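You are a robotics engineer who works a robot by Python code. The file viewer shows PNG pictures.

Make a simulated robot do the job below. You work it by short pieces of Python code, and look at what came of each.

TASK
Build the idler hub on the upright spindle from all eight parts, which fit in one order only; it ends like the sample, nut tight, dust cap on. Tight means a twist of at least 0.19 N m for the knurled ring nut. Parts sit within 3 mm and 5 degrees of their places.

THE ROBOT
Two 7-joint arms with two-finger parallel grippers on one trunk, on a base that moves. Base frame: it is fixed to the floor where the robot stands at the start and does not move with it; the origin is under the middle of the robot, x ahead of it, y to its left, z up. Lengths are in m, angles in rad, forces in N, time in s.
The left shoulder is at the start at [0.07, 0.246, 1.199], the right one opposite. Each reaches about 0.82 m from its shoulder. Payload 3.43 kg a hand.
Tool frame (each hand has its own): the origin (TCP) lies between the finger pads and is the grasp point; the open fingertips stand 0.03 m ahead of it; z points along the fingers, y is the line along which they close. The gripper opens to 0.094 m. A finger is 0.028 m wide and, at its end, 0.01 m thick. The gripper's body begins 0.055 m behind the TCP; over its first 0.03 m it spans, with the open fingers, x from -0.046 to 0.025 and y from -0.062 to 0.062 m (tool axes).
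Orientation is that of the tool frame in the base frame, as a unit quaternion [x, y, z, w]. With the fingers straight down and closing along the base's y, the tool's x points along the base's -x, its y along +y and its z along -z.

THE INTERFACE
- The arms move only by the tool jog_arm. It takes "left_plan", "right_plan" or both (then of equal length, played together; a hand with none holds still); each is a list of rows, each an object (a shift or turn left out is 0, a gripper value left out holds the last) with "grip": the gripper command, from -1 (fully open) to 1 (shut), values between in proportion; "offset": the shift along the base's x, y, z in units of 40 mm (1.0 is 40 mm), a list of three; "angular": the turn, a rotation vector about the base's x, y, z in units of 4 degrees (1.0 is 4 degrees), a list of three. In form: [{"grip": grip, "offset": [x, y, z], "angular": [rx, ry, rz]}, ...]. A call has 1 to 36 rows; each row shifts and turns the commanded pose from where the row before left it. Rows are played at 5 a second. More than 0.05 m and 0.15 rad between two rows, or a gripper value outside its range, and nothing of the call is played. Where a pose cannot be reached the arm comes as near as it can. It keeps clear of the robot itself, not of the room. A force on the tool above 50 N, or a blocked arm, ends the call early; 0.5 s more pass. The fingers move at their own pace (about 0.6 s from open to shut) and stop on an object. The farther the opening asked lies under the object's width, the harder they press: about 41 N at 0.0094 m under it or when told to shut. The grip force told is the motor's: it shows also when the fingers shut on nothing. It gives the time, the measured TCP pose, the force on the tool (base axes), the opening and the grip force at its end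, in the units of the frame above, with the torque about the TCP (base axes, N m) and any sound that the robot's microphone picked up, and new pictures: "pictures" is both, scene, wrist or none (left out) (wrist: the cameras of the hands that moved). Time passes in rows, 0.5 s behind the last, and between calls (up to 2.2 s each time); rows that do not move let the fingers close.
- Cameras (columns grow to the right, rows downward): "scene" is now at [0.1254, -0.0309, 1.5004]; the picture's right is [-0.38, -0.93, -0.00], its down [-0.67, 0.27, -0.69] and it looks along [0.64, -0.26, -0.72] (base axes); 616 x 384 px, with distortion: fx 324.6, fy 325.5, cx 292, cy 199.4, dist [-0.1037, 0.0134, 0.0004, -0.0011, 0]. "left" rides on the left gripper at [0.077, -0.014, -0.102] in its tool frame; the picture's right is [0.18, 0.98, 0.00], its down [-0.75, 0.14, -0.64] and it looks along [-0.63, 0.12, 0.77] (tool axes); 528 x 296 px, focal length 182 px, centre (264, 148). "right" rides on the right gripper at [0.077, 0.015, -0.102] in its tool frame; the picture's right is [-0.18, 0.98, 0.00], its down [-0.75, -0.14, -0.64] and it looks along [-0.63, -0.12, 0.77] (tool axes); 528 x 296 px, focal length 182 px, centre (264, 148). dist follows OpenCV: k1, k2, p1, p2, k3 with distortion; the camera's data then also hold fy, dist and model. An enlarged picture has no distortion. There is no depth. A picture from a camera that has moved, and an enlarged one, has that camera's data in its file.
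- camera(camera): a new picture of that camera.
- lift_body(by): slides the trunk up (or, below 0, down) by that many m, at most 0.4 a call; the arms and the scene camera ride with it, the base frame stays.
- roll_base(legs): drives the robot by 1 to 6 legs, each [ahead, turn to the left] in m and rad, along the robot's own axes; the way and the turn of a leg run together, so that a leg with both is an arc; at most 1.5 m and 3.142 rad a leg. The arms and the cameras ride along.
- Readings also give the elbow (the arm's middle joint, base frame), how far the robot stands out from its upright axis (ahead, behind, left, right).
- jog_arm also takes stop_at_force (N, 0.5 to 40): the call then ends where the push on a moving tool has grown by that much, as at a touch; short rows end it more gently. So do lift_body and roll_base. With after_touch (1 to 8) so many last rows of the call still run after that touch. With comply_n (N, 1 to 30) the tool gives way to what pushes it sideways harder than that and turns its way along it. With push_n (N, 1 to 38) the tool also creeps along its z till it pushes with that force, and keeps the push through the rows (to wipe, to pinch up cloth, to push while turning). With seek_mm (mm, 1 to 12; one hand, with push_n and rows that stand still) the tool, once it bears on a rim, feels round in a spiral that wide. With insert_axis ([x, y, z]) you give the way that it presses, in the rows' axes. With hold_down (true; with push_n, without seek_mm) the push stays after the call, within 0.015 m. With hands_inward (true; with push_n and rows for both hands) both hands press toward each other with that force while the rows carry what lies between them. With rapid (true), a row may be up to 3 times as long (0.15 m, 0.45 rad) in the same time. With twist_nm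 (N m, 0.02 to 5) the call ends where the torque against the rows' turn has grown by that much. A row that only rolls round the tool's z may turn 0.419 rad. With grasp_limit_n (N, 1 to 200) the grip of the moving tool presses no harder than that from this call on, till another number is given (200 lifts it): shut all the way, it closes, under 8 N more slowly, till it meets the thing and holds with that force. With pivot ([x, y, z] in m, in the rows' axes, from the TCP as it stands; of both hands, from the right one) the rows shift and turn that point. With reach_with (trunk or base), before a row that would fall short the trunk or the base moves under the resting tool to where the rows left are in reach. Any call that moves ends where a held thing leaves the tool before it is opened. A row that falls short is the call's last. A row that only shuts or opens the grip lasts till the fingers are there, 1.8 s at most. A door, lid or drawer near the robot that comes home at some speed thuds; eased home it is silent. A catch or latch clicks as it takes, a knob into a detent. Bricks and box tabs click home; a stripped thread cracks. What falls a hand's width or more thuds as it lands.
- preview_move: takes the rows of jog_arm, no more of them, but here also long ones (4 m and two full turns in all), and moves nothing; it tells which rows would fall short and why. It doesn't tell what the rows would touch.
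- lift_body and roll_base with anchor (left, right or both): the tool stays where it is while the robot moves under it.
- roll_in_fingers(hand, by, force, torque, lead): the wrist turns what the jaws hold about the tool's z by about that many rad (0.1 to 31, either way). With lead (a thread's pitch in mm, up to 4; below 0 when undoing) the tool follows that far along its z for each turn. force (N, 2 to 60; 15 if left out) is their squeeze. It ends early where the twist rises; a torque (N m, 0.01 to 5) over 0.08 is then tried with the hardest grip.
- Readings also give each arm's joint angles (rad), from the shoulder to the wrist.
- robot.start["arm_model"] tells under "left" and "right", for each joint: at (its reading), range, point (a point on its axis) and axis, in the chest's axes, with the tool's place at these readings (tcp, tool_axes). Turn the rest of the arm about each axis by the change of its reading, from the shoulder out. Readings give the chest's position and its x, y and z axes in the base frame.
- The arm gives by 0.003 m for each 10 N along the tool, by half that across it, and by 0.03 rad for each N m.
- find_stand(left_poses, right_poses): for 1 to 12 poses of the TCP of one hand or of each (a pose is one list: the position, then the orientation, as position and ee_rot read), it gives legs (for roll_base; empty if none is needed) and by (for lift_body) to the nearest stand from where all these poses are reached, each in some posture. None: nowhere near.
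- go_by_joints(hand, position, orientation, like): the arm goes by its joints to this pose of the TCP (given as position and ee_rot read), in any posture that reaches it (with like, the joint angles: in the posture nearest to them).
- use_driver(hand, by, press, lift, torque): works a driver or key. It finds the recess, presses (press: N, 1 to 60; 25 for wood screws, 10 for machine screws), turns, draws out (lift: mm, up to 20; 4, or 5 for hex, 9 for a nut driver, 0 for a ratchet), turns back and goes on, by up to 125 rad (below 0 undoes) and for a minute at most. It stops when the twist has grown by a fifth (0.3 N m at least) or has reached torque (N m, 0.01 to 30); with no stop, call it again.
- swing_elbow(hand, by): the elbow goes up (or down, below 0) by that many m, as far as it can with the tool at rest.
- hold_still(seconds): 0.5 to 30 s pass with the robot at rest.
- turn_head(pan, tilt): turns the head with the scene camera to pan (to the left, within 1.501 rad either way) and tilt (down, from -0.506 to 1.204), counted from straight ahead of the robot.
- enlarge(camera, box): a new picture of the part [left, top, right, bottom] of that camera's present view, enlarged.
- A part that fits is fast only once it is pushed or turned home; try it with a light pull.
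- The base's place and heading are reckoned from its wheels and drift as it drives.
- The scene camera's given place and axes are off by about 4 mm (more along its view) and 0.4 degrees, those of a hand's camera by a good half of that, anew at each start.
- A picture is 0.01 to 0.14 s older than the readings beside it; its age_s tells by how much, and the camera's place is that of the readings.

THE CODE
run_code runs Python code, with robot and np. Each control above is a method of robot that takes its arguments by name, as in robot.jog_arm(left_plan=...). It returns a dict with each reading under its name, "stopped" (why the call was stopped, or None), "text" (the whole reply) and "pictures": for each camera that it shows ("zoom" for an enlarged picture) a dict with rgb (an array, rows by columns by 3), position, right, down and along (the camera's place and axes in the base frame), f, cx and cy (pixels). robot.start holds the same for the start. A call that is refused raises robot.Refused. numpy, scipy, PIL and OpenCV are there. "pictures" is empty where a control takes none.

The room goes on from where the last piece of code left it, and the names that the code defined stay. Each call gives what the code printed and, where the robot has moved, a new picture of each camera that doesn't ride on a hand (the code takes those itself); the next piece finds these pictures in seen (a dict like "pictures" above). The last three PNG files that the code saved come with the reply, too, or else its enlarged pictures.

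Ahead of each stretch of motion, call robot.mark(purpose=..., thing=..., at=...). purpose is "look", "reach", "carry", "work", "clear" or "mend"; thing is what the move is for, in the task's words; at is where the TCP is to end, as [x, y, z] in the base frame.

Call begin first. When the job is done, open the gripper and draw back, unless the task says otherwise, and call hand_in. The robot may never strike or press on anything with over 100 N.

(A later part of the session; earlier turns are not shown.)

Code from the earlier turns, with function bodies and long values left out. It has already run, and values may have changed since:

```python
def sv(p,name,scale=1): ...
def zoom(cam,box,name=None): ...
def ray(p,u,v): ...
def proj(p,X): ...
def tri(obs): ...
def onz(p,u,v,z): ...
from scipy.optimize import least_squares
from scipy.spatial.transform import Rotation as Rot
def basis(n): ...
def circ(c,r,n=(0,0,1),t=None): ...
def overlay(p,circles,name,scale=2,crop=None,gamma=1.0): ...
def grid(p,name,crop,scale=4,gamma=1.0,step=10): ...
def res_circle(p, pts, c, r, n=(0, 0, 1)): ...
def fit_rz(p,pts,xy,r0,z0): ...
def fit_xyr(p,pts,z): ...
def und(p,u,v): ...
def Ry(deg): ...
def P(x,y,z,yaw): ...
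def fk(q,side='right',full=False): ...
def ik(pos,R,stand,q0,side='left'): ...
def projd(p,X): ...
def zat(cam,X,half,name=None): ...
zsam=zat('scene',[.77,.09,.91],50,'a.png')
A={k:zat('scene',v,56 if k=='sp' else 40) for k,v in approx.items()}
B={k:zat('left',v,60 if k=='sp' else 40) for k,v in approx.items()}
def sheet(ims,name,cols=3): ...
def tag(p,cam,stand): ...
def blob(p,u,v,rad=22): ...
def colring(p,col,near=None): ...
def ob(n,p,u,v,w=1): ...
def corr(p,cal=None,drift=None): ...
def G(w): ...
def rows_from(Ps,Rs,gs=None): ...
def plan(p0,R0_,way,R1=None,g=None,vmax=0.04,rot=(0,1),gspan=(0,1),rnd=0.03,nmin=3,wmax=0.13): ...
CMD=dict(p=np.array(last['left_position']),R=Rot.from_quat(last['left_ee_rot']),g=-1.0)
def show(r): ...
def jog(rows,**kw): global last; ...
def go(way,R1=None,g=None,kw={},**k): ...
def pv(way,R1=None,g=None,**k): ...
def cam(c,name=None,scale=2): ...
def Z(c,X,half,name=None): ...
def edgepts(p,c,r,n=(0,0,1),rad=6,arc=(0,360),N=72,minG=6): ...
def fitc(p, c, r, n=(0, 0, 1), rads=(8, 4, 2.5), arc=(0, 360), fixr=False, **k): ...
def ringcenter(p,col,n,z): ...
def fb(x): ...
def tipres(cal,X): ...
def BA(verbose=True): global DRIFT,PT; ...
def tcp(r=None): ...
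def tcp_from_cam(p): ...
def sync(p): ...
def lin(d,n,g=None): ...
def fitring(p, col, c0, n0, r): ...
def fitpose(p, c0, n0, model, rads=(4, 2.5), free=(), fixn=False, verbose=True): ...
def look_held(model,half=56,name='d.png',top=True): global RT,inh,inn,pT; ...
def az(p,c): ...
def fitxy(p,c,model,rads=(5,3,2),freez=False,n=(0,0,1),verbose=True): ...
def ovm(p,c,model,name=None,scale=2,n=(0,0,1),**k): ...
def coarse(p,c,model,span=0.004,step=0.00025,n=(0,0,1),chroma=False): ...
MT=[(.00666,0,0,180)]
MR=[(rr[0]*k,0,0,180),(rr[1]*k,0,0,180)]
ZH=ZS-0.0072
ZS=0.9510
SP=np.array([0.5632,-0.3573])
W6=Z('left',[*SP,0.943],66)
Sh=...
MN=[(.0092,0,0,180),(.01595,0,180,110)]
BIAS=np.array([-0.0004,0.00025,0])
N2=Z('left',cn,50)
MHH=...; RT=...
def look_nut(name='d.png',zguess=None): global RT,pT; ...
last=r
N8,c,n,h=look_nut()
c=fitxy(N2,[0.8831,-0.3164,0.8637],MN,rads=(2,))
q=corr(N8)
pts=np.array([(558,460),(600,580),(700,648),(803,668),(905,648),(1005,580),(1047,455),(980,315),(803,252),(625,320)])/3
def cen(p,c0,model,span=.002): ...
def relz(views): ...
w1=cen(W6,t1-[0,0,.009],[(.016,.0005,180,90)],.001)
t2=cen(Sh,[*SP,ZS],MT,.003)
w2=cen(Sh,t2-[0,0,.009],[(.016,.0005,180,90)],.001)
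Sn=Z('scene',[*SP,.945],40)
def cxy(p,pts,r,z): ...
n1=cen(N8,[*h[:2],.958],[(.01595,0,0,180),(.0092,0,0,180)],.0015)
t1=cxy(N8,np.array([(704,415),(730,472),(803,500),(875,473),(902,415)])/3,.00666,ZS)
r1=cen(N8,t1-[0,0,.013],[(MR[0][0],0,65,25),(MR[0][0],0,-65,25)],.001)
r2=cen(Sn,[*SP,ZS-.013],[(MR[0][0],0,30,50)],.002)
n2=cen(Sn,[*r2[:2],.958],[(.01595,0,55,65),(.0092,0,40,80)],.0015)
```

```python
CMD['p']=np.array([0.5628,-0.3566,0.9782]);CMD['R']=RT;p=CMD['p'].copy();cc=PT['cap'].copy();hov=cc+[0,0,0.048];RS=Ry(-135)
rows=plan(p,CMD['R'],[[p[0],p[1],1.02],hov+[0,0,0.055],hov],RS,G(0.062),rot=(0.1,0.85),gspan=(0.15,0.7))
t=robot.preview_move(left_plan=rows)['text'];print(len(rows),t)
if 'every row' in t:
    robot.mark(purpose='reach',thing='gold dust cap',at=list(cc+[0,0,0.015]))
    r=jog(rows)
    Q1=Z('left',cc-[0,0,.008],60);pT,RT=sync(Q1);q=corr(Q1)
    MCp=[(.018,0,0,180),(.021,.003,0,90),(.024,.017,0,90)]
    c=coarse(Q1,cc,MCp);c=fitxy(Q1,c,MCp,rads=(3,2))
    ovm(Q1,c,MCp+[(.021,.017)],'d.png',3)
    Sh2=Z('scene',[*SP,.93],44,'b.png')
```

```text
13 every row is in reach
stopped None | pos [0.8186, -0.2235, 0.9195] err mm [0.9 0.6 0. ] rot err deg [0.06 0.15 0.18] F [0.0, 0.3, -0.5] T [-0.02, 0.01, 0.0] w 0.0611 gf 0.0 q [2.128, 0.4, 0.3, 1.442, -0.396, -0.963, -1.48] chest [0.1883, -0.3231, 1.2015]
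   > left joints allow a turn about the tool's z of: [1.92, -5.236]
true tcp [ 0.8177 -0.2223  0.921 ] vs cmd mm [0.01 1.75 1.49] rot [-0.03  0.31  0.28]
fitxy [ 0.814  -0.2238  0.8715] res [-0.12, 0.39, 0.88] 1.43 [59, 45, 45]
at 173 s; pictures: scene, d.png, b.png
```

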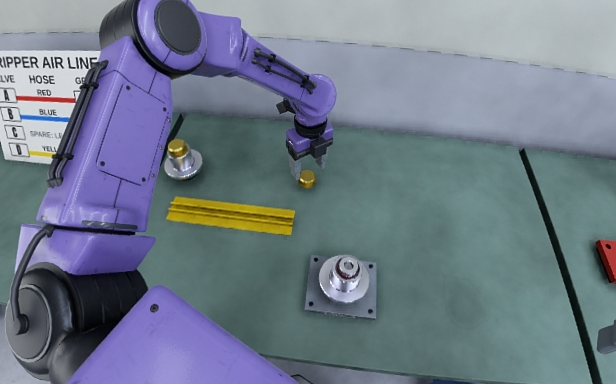

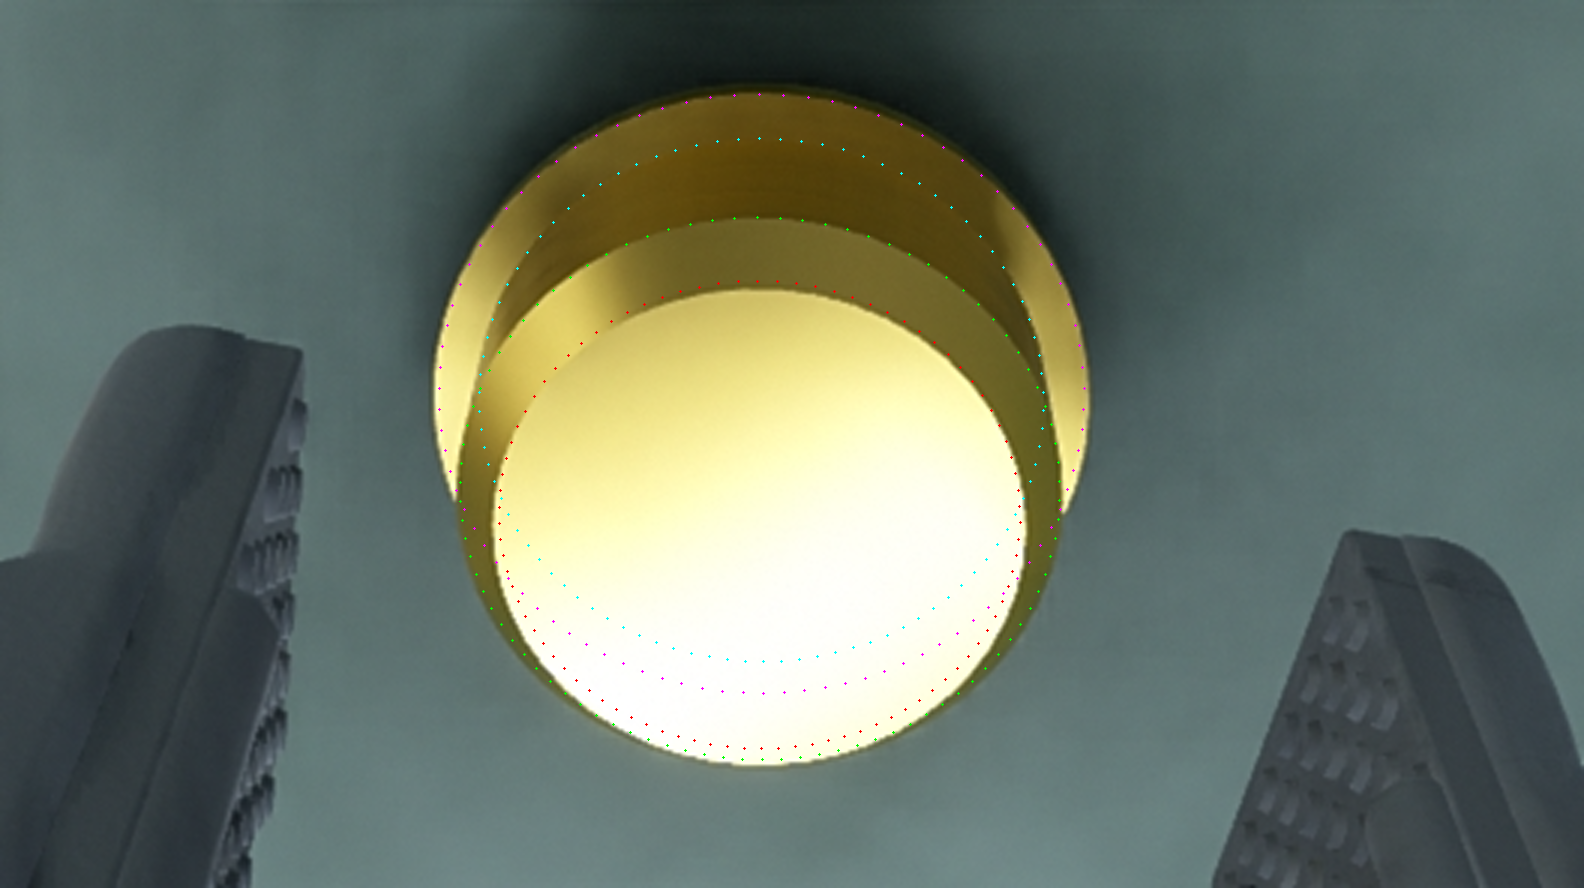

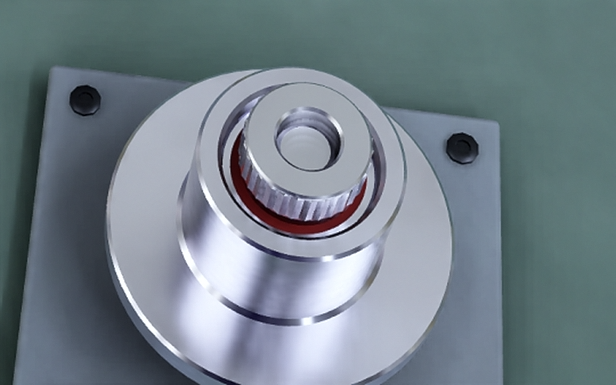

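```python
ctp=fitc(q,onz(q,760/3,527/3,.874),.018,rads=(5,3,2));print(ctp[:3])
X,e=tri([(q,*proj(q,ctp[0])[0]),(corr(A['cap']),309.8,156.6),(corr(B['cap']),265,181)]);print(X,e)
c=fitxy(Q1,ctp[0],[(.018,0,0,180)],freez=True,rads=(3,2))
print('chamfer',fit_rz(q,np.array([(457,495),(500,350),(600,258),(757,217),(900,250),(1010,345),(1063,500),(1030,610),(500,625)])/3,c[:2],.021,c[2]-.003))
print('flange top',fit_rz(q,np.array([(433,390),(470,255),(600,130),(760,92),(920,130),(1050,255),(1089,400),(450,485),(1075,480)])/3,c[:2],.024,c[2]-.017))
print('flange bot',fit_rz(q,np.array([(560,148),(660,98),(760,82),(860,96),(960,145),(433,380),(1089,390)])/3,c[:2],.024,c[2]-.019))
qs=corr(zsam);pts=[(233,146),(246,120),(288,104),(318,112),(327,130),(312,155),(274,167.5),(243,161)]
s=least_squares(lambda x:res_circle(qs,pts,x,.018),[.77,.09,.96],x_scale=1e-3);cs_=s.x;print('sample cap top',cs_,np.abs(s.fun).max())
print('sample hub top',fit_rz(qs,[(226,185),(240,211),(285,224),(330,213),(360,185),(366,160)],cs_[:2],.028,cs_[2]-.02))
print('sample flange top',fit_rz(qs,[(209,265),(230,310),(300,335),(380,315),(430,270),(443,225),(420,185)],cs_[:2],.049,cs_[2]-.067))
```

```text
(array([ 0.8142, -0.2234,  0.874 ]), np.float64(0.01814681015112769), 0.029826703484848574)
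[ 0.8151 -0.2243  0.874 ] [1.32, 0.76, 1.54]
fitxy [ 0.8146 -0.2229  0.8752] res [0.01] 0.25 [89]
chamfer (np.float64(41.6), np.float64(0.8709), 1.2)
flange top (np.float64(47.9), np.float64(0.8572), 0.7)
flange bot (np.float64(48.3), np.float64(0.856), 0.9)
sample cap top [0.7607 0.0837 0.9596] 0.9882579607068692
sample hub top (np.float64(55.1), np.float64(0.9383), 1.1)
sample flange top (np.float64(96.6), np.float64(0.8957), 1.1)
at 173 s; pictures: none, as the robot has not moved
```

```python
cc=c.copy();MCp=[(.018,0,0,60),(.018,0,180,60),(.0208,.0043,0,55),(.024,.018,0,45)]
CMD['p']=pT.copy()
r=go([cc-RT.apply(BIAS)+[0,0,0.0143]],Rot.from_rotvec(np.radians([0,-0.2,0]))*CMD['R'],g=G(0.054),vmax=0.014)
Q2=Z('left',cc-[0,0,.008],70);pT,RT=sync(Q2);c=fitxy(Q2,coarse(Q2,pT+RT.apply(BIAS+[0,0,.0143]),MCp,span=.003),MCp,rads=(3,2),freez=True);rel=RT.inv().apply(c-pT);print('rel',rel)
if abs(rel[1])<0.002 and abs(rel[0])<0.0025 and 0.0123<rel[2]<0.017:
    r=jog([{'grip':1.0}],grasp_limit_n=40)
    Q3=Z('left',cc-[0,0,.008],70);pT,RT=sync(Q3);c=fitxy(Q3,coarse(Q3,pT+RT.apply(rel),MCp,span=.002),MCp,rads=(3,2),freez=True);inh=RT.inv().apply(c-pT);inn=RT.inv().apply([0,0,1.]);print('rel',inh,inn)
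    ovm(Q3,c,MCp,'d.png',3)
else: ovm(Q2,c,MCp,'d.png',3)
```

```text
stopped None | pos [0.8149, -0.2228, 0.8876] err mm [ 0.2 -0.4 -1.9] rot err deg [0.15 0.14 0.39] F [0.7, -0.2, 0.3] T [0.05, 0.01, 0.0] w 0.055 gf 0.0 q [2.061, 0.382, 0.293, 1.431, -0.433, -0.885, -1.487] chest [0.1882, -0.3232, 1.2015]
   > left joints allow a turn about the tool's z of: [1.92, -5.236]
true tcp [ 0.8162 -0.2254  0.8888] vs cmd mm [ 1.54 -2.97 -0.67] rot [0.14 0.07 0.39]
fitxy [ 0.8168 -0.2252  0.8745] res [-0.0, 0.02, 0.3, -0.2] 0.44 [25, 30, 27, 22]
rel [0.0005 0.0003 0.0143]
stopped None | pos [0.816, -0.2234, 0.8886] err mm [ 1.3 -1.  -0.9] rot err deg [0.15 0.14 0.39] F [-0.9, 0.6, -0.5] T [0.01, 0.0, -0.03] w 0.0406 gf 41.5 q [2.059, 0.382, 0.293, 1.428, -0.431, -0.885, -1.487] chest [0.1882, -0.3231, 1.2015]
   > left_mean force: [-0.19, 0.28, 0.08]
   > right_mean force: [0.07, -0.19, 0.03]
   > left joints allow a turn about the tool's z of: [1.92, -5.236]
true tcp [ 0.8167 -0.2254  0.8885] vs cmd mm [ 2.05 -2.97 -0.97] rot [0.14 0.08 0.4 ]
fitxy [ 0.817  -0.2254  0.8745] res [-0.21, -0.0, 0.29, -0.21] 0.46 [28, 30, 27, 22]
rel [0.0002 0.0002 0.0141] [ 0.0033 -0.0002 -1.    ]
at 175 s; pictures: scene, d.png
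```

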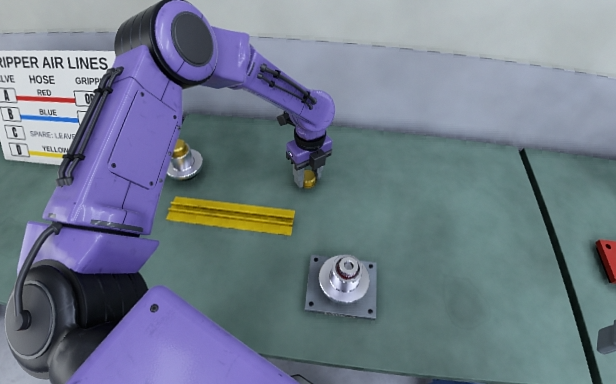

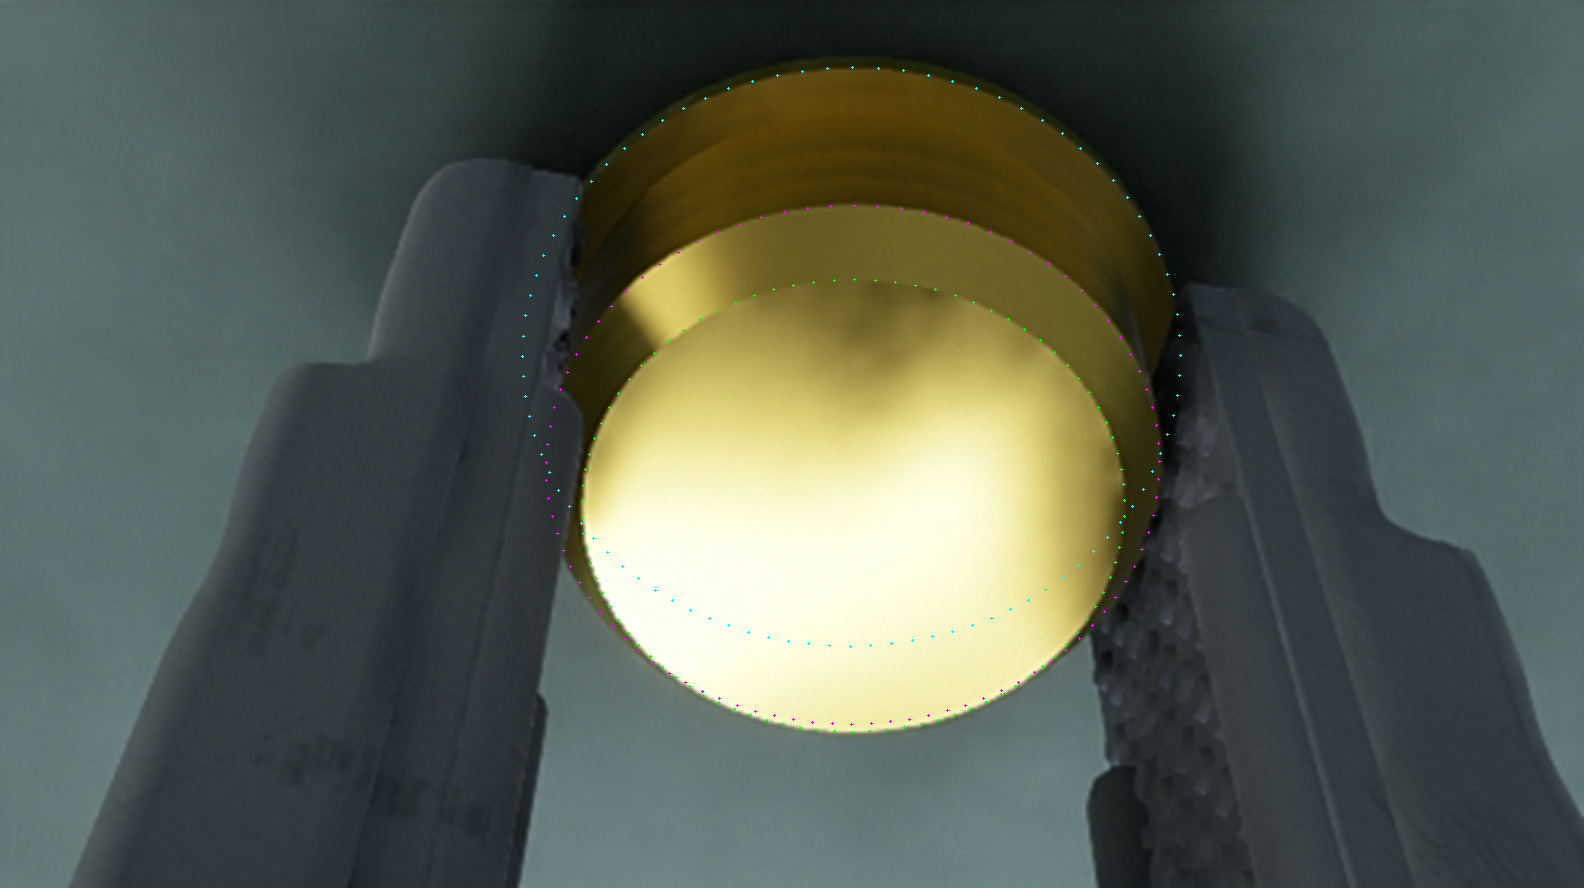

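```python
CMD['p']=np.array([0.8157,-0.2239,0.8887])
o=RT.apply(inh);tgt=[SP[0]-o[0],SP[1]-o[1],1.004]
robot.mark(purpose='carry',thing='dust cap onto the hub',at=[tgt[0],tgt[1],0.979])
r=go([CMD['p']+[0,0,0.06],[tgt[0]+0.065,tgt[1]+0.035,1.02],[tgt[0],tgt[1],1.02],tgt])
def look_cap(hm=MHH[:3],name='d.png'):
    global pT,RT
    p=Z('left',np.array(last['left_position'])+RT.apply(inh)-[0,0,.026],84);pT,RT=sync(p);n=RT.apply(inn)
    c=fitxy(p,coarse(p,pT+RT.apply(inh),MCp,span=.0015),MCp,rads=(3,2),n=n,freez=True);print('in hand',RT.inv().apply(c-pT),n,'bottom',c-n*.025)
    h=fitxy(p,coarse(p,[*c[:2],ZH],hm,span=.003),hm,rads=(2.5,2));fitxy(p,h,hm,rads=(2,),freez=True)
    overlay(corr(p),[(c,.018,n),(c-n*.018,.024,n)]+[(h-[0,0,m[1]],m[0]) for m in hm],name,3)
    return p,c,n,h
Q4,c,n,h=look_cap()
```

```text
stopped None | pos [0.5617, -0.3561, 1.0025] err mm [-1.2  1.2 -1.5] rot err deg [-0.11  0.16  0.28] F [0.0, 0.2, -1.1] T [-0.02, 0.01, 0.01] w 0.0406 gf 40.6 q [2.688, 0.038, 0.557, 2.206, -0.286, -0.71, -0.96] chest [0.1885, -0.3231, 1.2015]
   > left joints allow a turn about the tool's z of: [3.491, -1.745]
true tcp [ 0.5628 -0.3575  1.0026] vs cmd mm [-0.08 -0.19 -1.37] rot [-0.03  0.21  0.54]
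fitxy [ 0.5631 -0.3575  0.9886] res [-0.12, 0.08, 0.17, -0.15] 0.54 [29, 30, 27, 22]
in hand [0.0002 0.0002 0.014 ] [0.0023 0.0029 1.    ] bottom [ 0.563  -0.3576  0.9636]
fitxy [ 0.5635 -0.3573  0.9443] res [0.02, -0.02, -0.01] 0.48 [43, 45, 45]
fitxy [ 0.5634 -0.3573  0.9441] res [0.23, -0.03, -0.03] 0.42 [43, 45, 45]
at 178 s; pictures: scene, d.png
```

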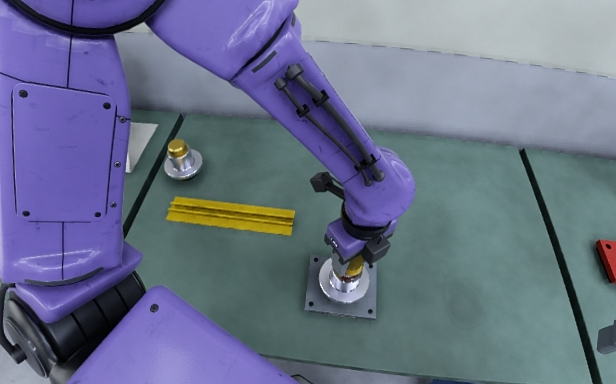

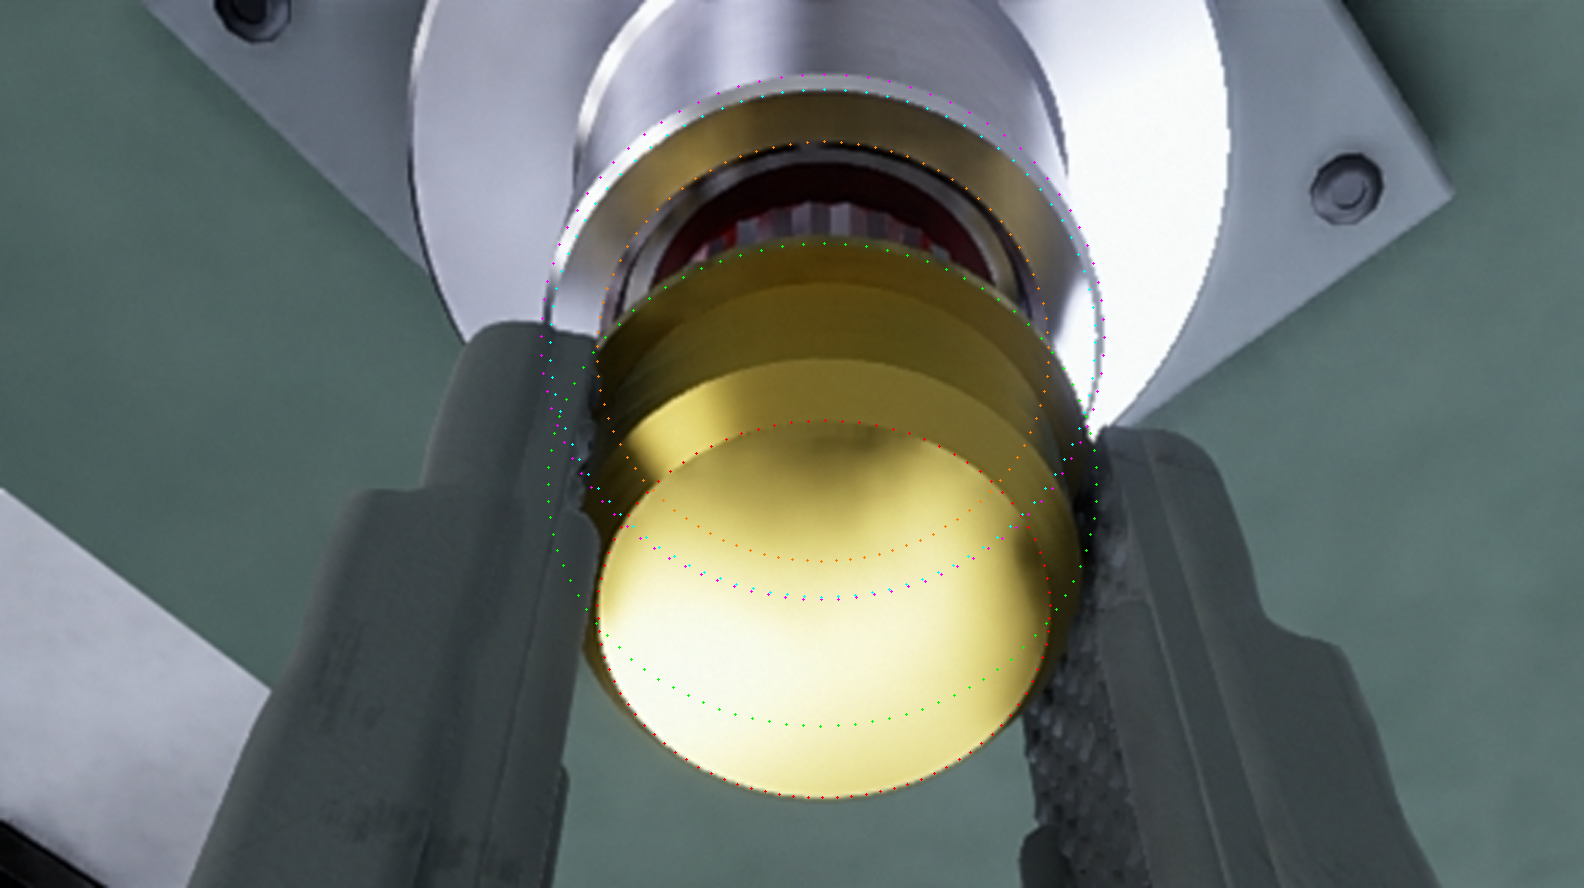

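```python
CMD['p']=pT.copy()
rows=lin([0.00045,0.0003,-0.005],1)+lin([0,0,-0.012],3)+lin([0,0,-0.012],5)
rows[0]['angular']=[float(x) for x in np.degrees(np.cross(n,[0,0,1])*0.5)/4]
r=jog(rows,stop_at_force=8)
Q5,c,n,h=look_cap([(.028,.001,0,50),(.027,0,0,50)]);print('cap top - hub top mm',(c-h)*1000)
Z('scene',[*SP,.945],40,'b.png')
```

```text
stopped stopped in row 9 (left hand): the force on the tool changed by as much as was asked; the commanded pose now lies on the row's line, as far along as the tool got | pos [0.563, -0.3573, 0.9784] err mm [-0.3 -0.1  4.8] rot err deg [-0.04  0.16  0.43] F [0.2, -0.2, -3.0] T [0.04, -0.04, 0.01] w 0.0406 gf 40.6 q [2.632, -0.009, 0.534, 2.199, -0.33, -0.63, -0.965] chest [0.1883, -0.3231, 1.2013]
   > left joints allow a turn about the tool's z of: [2.967, -1.571]
   > heard: snap
   > stopped in row 9 (left hand): the force on the tool changed by as much as was asked; the commanded pose now lies on the row's line, as far along as the tool got
true tcp [ 0.5631 -0.3578  0.9782] vs cmd mm [-0.21 -0.59  4.59] rot [-0.01  0.15  0.38]
fitxy [ 0.5633 -0.3579  0.964 ] res [-0.01, 0.03, 0.3, -0.42] 0.45 [29, 30, 27, 22]
in hand [0.     0.0002 0.0142] [0.0002 0.0011 1.    ] bottom [ 0.5633 -0.3579  0.939 ]
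fitxy [ 0.5633 -0.3579  0.9443] res [0.25, -0.21] 0.46 [25, 25]
fitxy [ 0.5633 -0.358   0.9438] res [0.25, -0.24] 0.47 [25, 25]
cap top - hub top mm [-0.0678 -0.0091 19.7333]
at 180 s; pictures: scene, d.png, b.png
```

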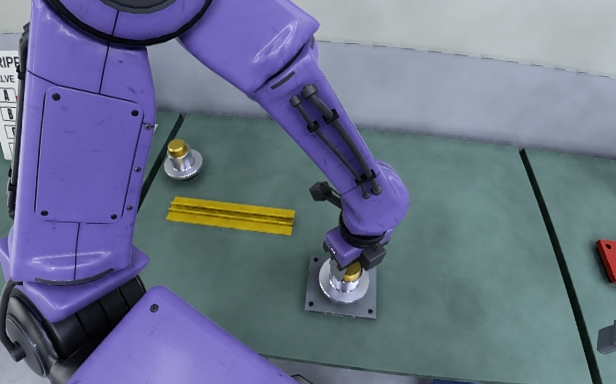

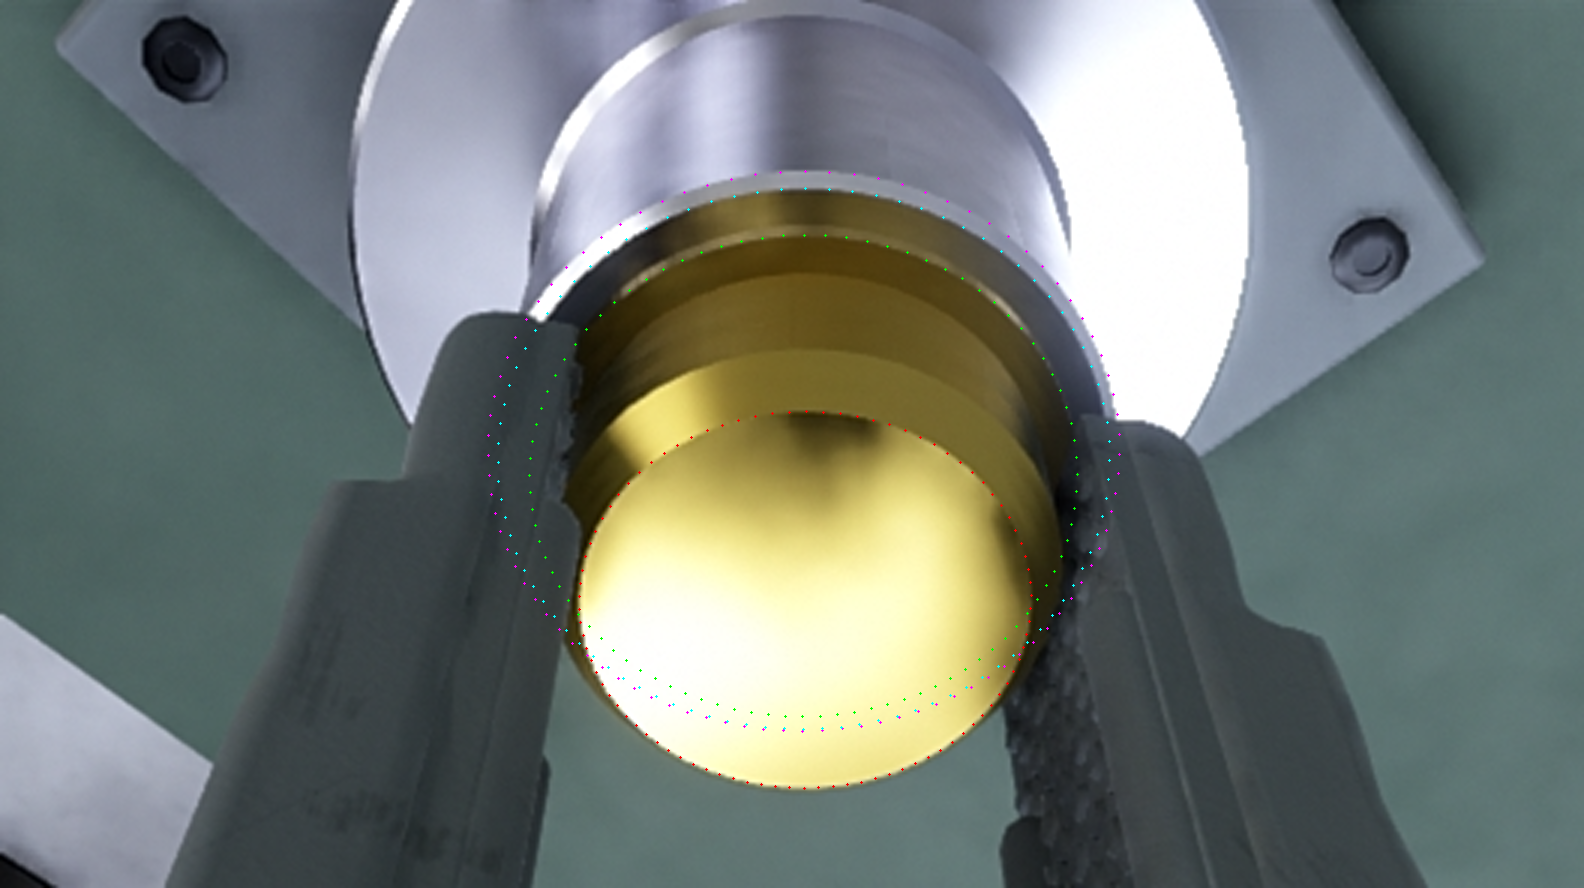

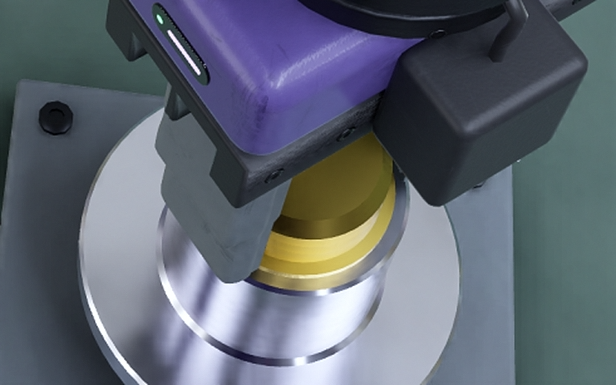

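```python
CMD['p']=pT.copy()
robot.mark(purpose='work',thing='press the dust cap home and try it with a light pull',at=list(pT))
r=jog(lin([0,0,-0.005],2)+lin([0,0,0],2))
r=jog(lin([0,0,0.0052],3)+lin([0,0,0],3))
Q6,c,n,h=look_cap([(.028,.001,0,50),(.027,0,0,50)]);print('cap top - hub top mm',(c-h)*1000)
```

```text
stopped None | pos [0.563, -0.3574, 0.9784] err mm [-0.1  0.4  5.2] rot err deg [0.   0.05 0.43] F [0.2, 1.2, 12.3] T [0.13, 0.0, -0.05] w 0.0406 gf 41.0 q [2.628, -0.009, 0.532, 2.197, -0.33, -0.63, -0.967] chest [0.1881, -0.3242, 1.2031]
   > left_mean force: [0.19, 1.44, 11.99]
   > right_mean force: [0.13, -0.23, 0.48]
   > left joints allow a turn about the tool's z of: [2.967, -1.571]
stopped None | pos [0.563, -0.3574, 0.9784] err mm [-0.1  0.4 -0. ] rot err deg [-0.04  0.16  0.43] F [-1.7, 0.8, -2.7] T [0.06, -0.04, 0.02] w 0.0406 gf 41.1 q [2.632, -0.009, 0.534, 2.199, -0.33, -0.63, -0.965] chest [0.1903, -0.3239, 1.2014]
   > left_mean force: [-0.76, 0.16, -2.72]
   > right_mean force: [0.25, -0.14, -0.33]
   > left joints allow a turn about the tool's z of: [2.967, -1.571]
true tcp [ 0.563  -0.3578  0.9783] vs cmd mm [-0.03 -0.03 -0.17] rot [-0.01  0.19  0.41]
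fitxy [ 0.5632 -0.3579  0.964 ] res [-0.02, 0.05, 0.27, -0.24] 0.5 [29, 30, 26, 22]
in hand [0.     0.0002 0.0142] [0.0008 0.0011 1.    ] bottom [ 0.5632 -0.3579  0.939 ]
fitxy [ 0.5633 -0.3579  0.9443] res [0.24, -0.23] 0.51 [25, 25]
fitxy [ 0.5632 -0.358   0.9439] res [0.25, -0.23] 0.44 [25, 25]
cap top - hub top mm [-0.0569 -0.0017 19.7474]
at 183 s; pictures: scene, d.png
```

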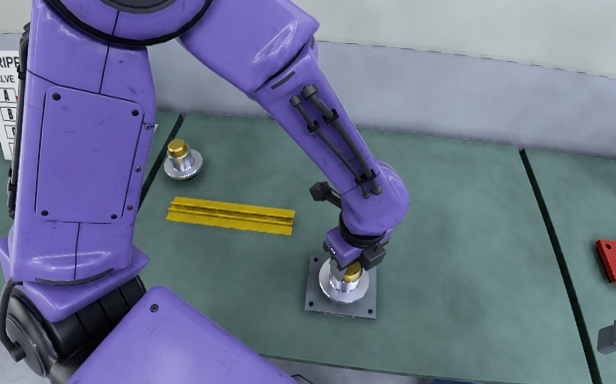

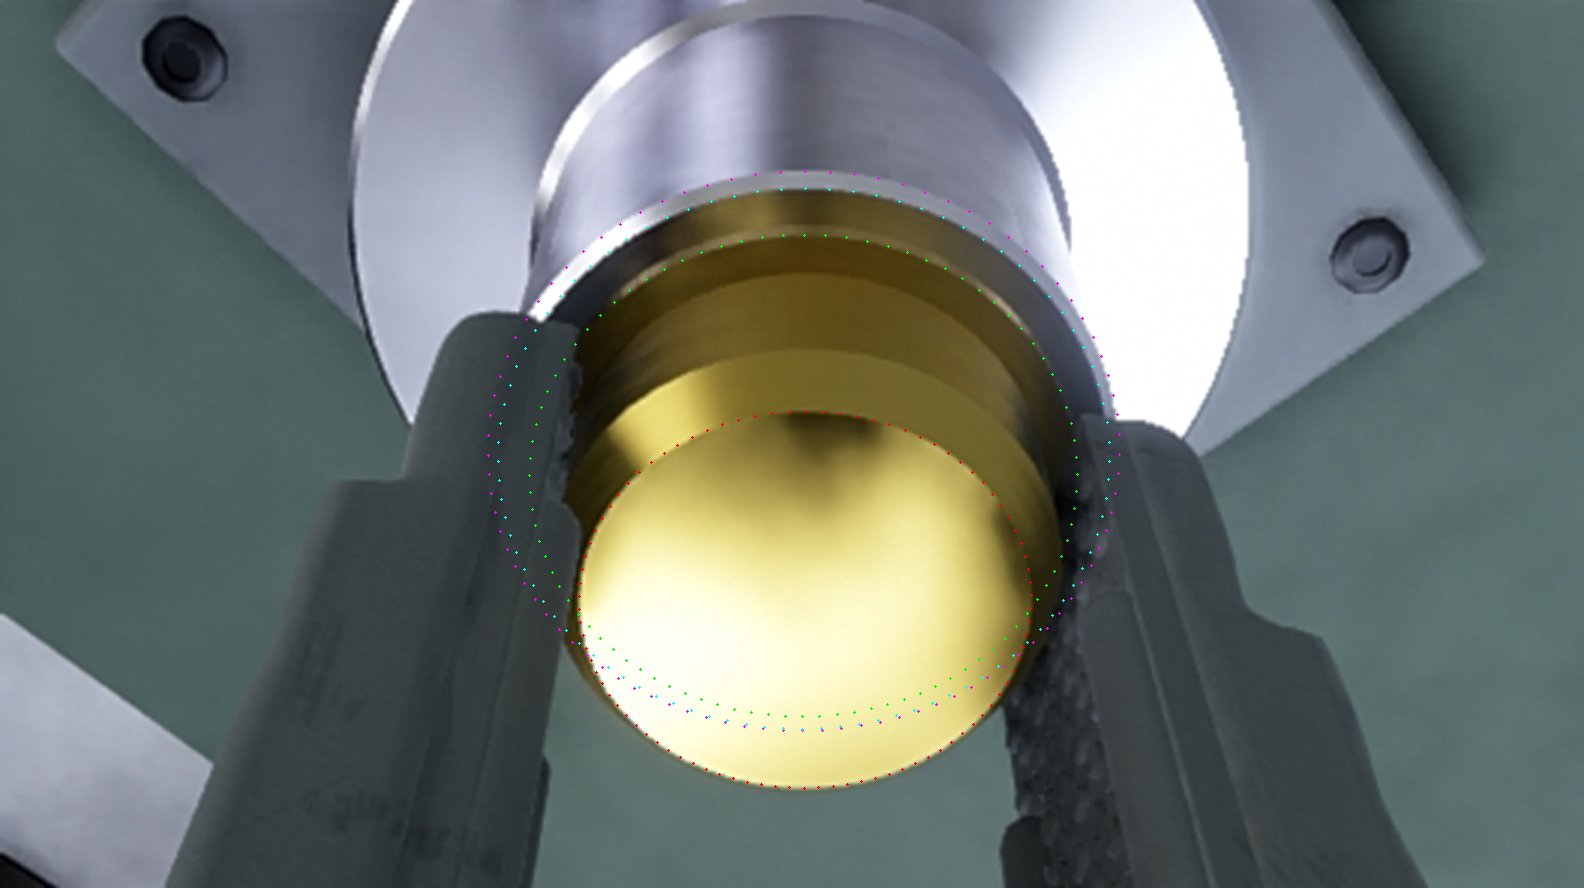

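```python
p=CMD['p'].copy();end=[0.60,-0.25,1.14]
robot.mark(purpose='clear',thing='finished idler hub',at=end)
r=jog([{'grip':G(0.058)}])
r=go([[p[0],p[1],1.05],end],g=-1.0,gspan=(0,0.5))
Sf=Z('scene',[*SP,.915],56);Ss=Z('scene',[.77,.09,.91],50);Rf=Z('right',[*SP,0.885],60)
c=fitxy(Sf,coarse(Sf,[*SP,0.964],[(.018,0,0,180)],span=.003),[(.018,0,0,180)],rads=(3,2))
sheet([Sf['rgb'],Ss['rgb'],Rf['rgb']],'d.png',2)
```

```text
stopped None | pos [0.5614, -0.3561, 0.9799] err mm [-1.7  1.7  1.5] rot err deg [-0.04  0.16  0.43] F [-0.7, 0.5, 0.0] T [0.02, 0.0, 0.0] w 0.0576 gf 0.1 q [2.634, -0.007, 0.536, 2.199, -0.328, -0.634, -0.965] chest [0.1901, -0.3239, 1.2015]
   > left_mean force: [-0.29, 0.17, -1.13]
   > right_mean force: [0.08, -0.15, 0.15]
   > left joints allow a turn about the tool's z of: [2.967, -1.571]
stopped None | pos [0.5981, -0.2476, 1.1402] err mm [-1.9  2.4  0.2] rot err deg [-0.25  0.07  0.39] F [-0.6, 0.8, -1.6] T [-0.03, 0.02, -0.01] w 0.0938 gf 0.0 q [2.962, 0.721, 0.524, 2.248, -0.344, -1.457, -0.77] chest [0.1904, -0.3236, 1.2014]
   > left joints allow a turn about the tool's z of: [3.491, -3.665]
fitxy [ 0.5641 -0.3569  0.964 ] res [0.0] 0.16 [89]
at 185 s; pictures: scene, d.png
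```

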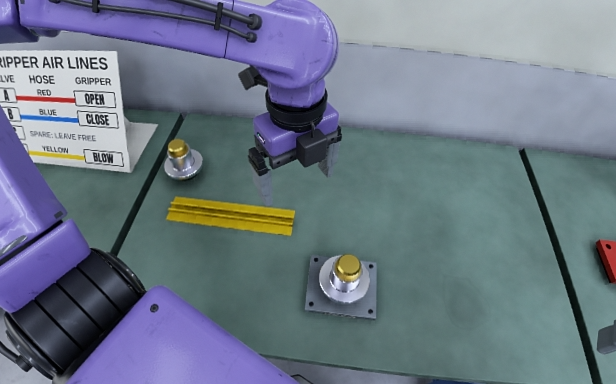

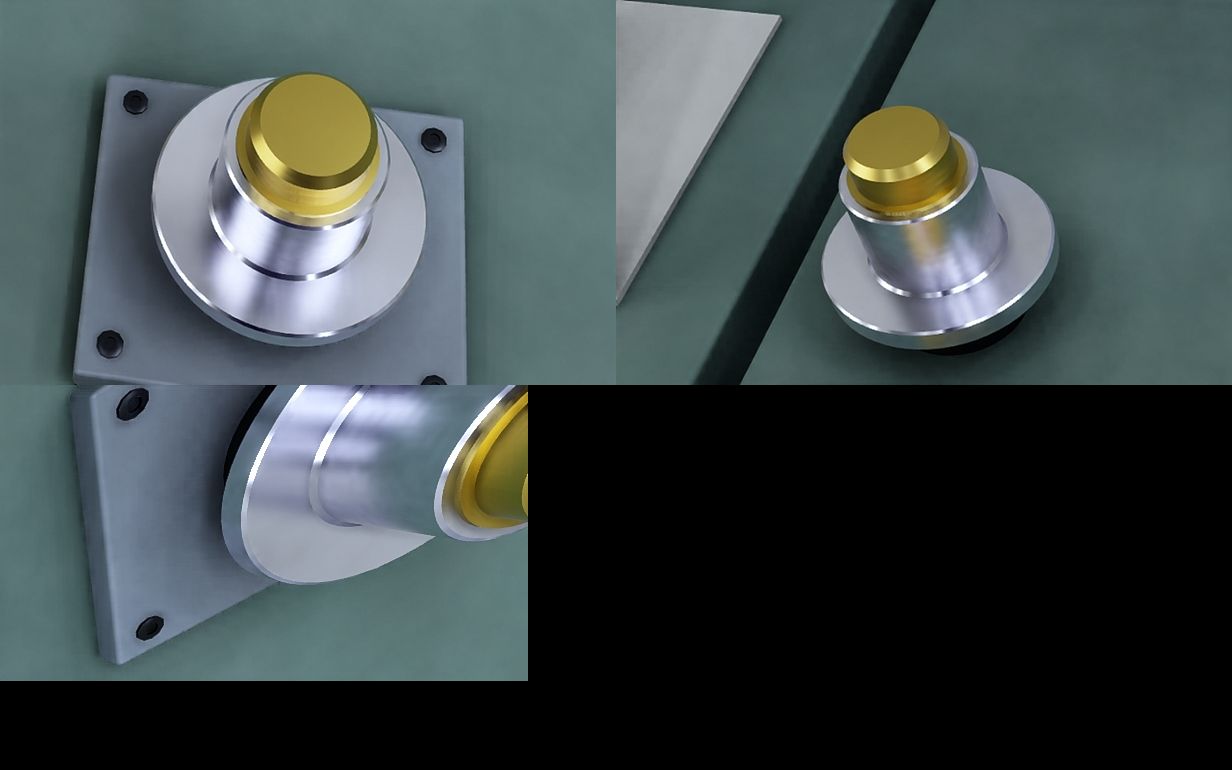

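Request:
hand_in()

```text
Handed in.
```

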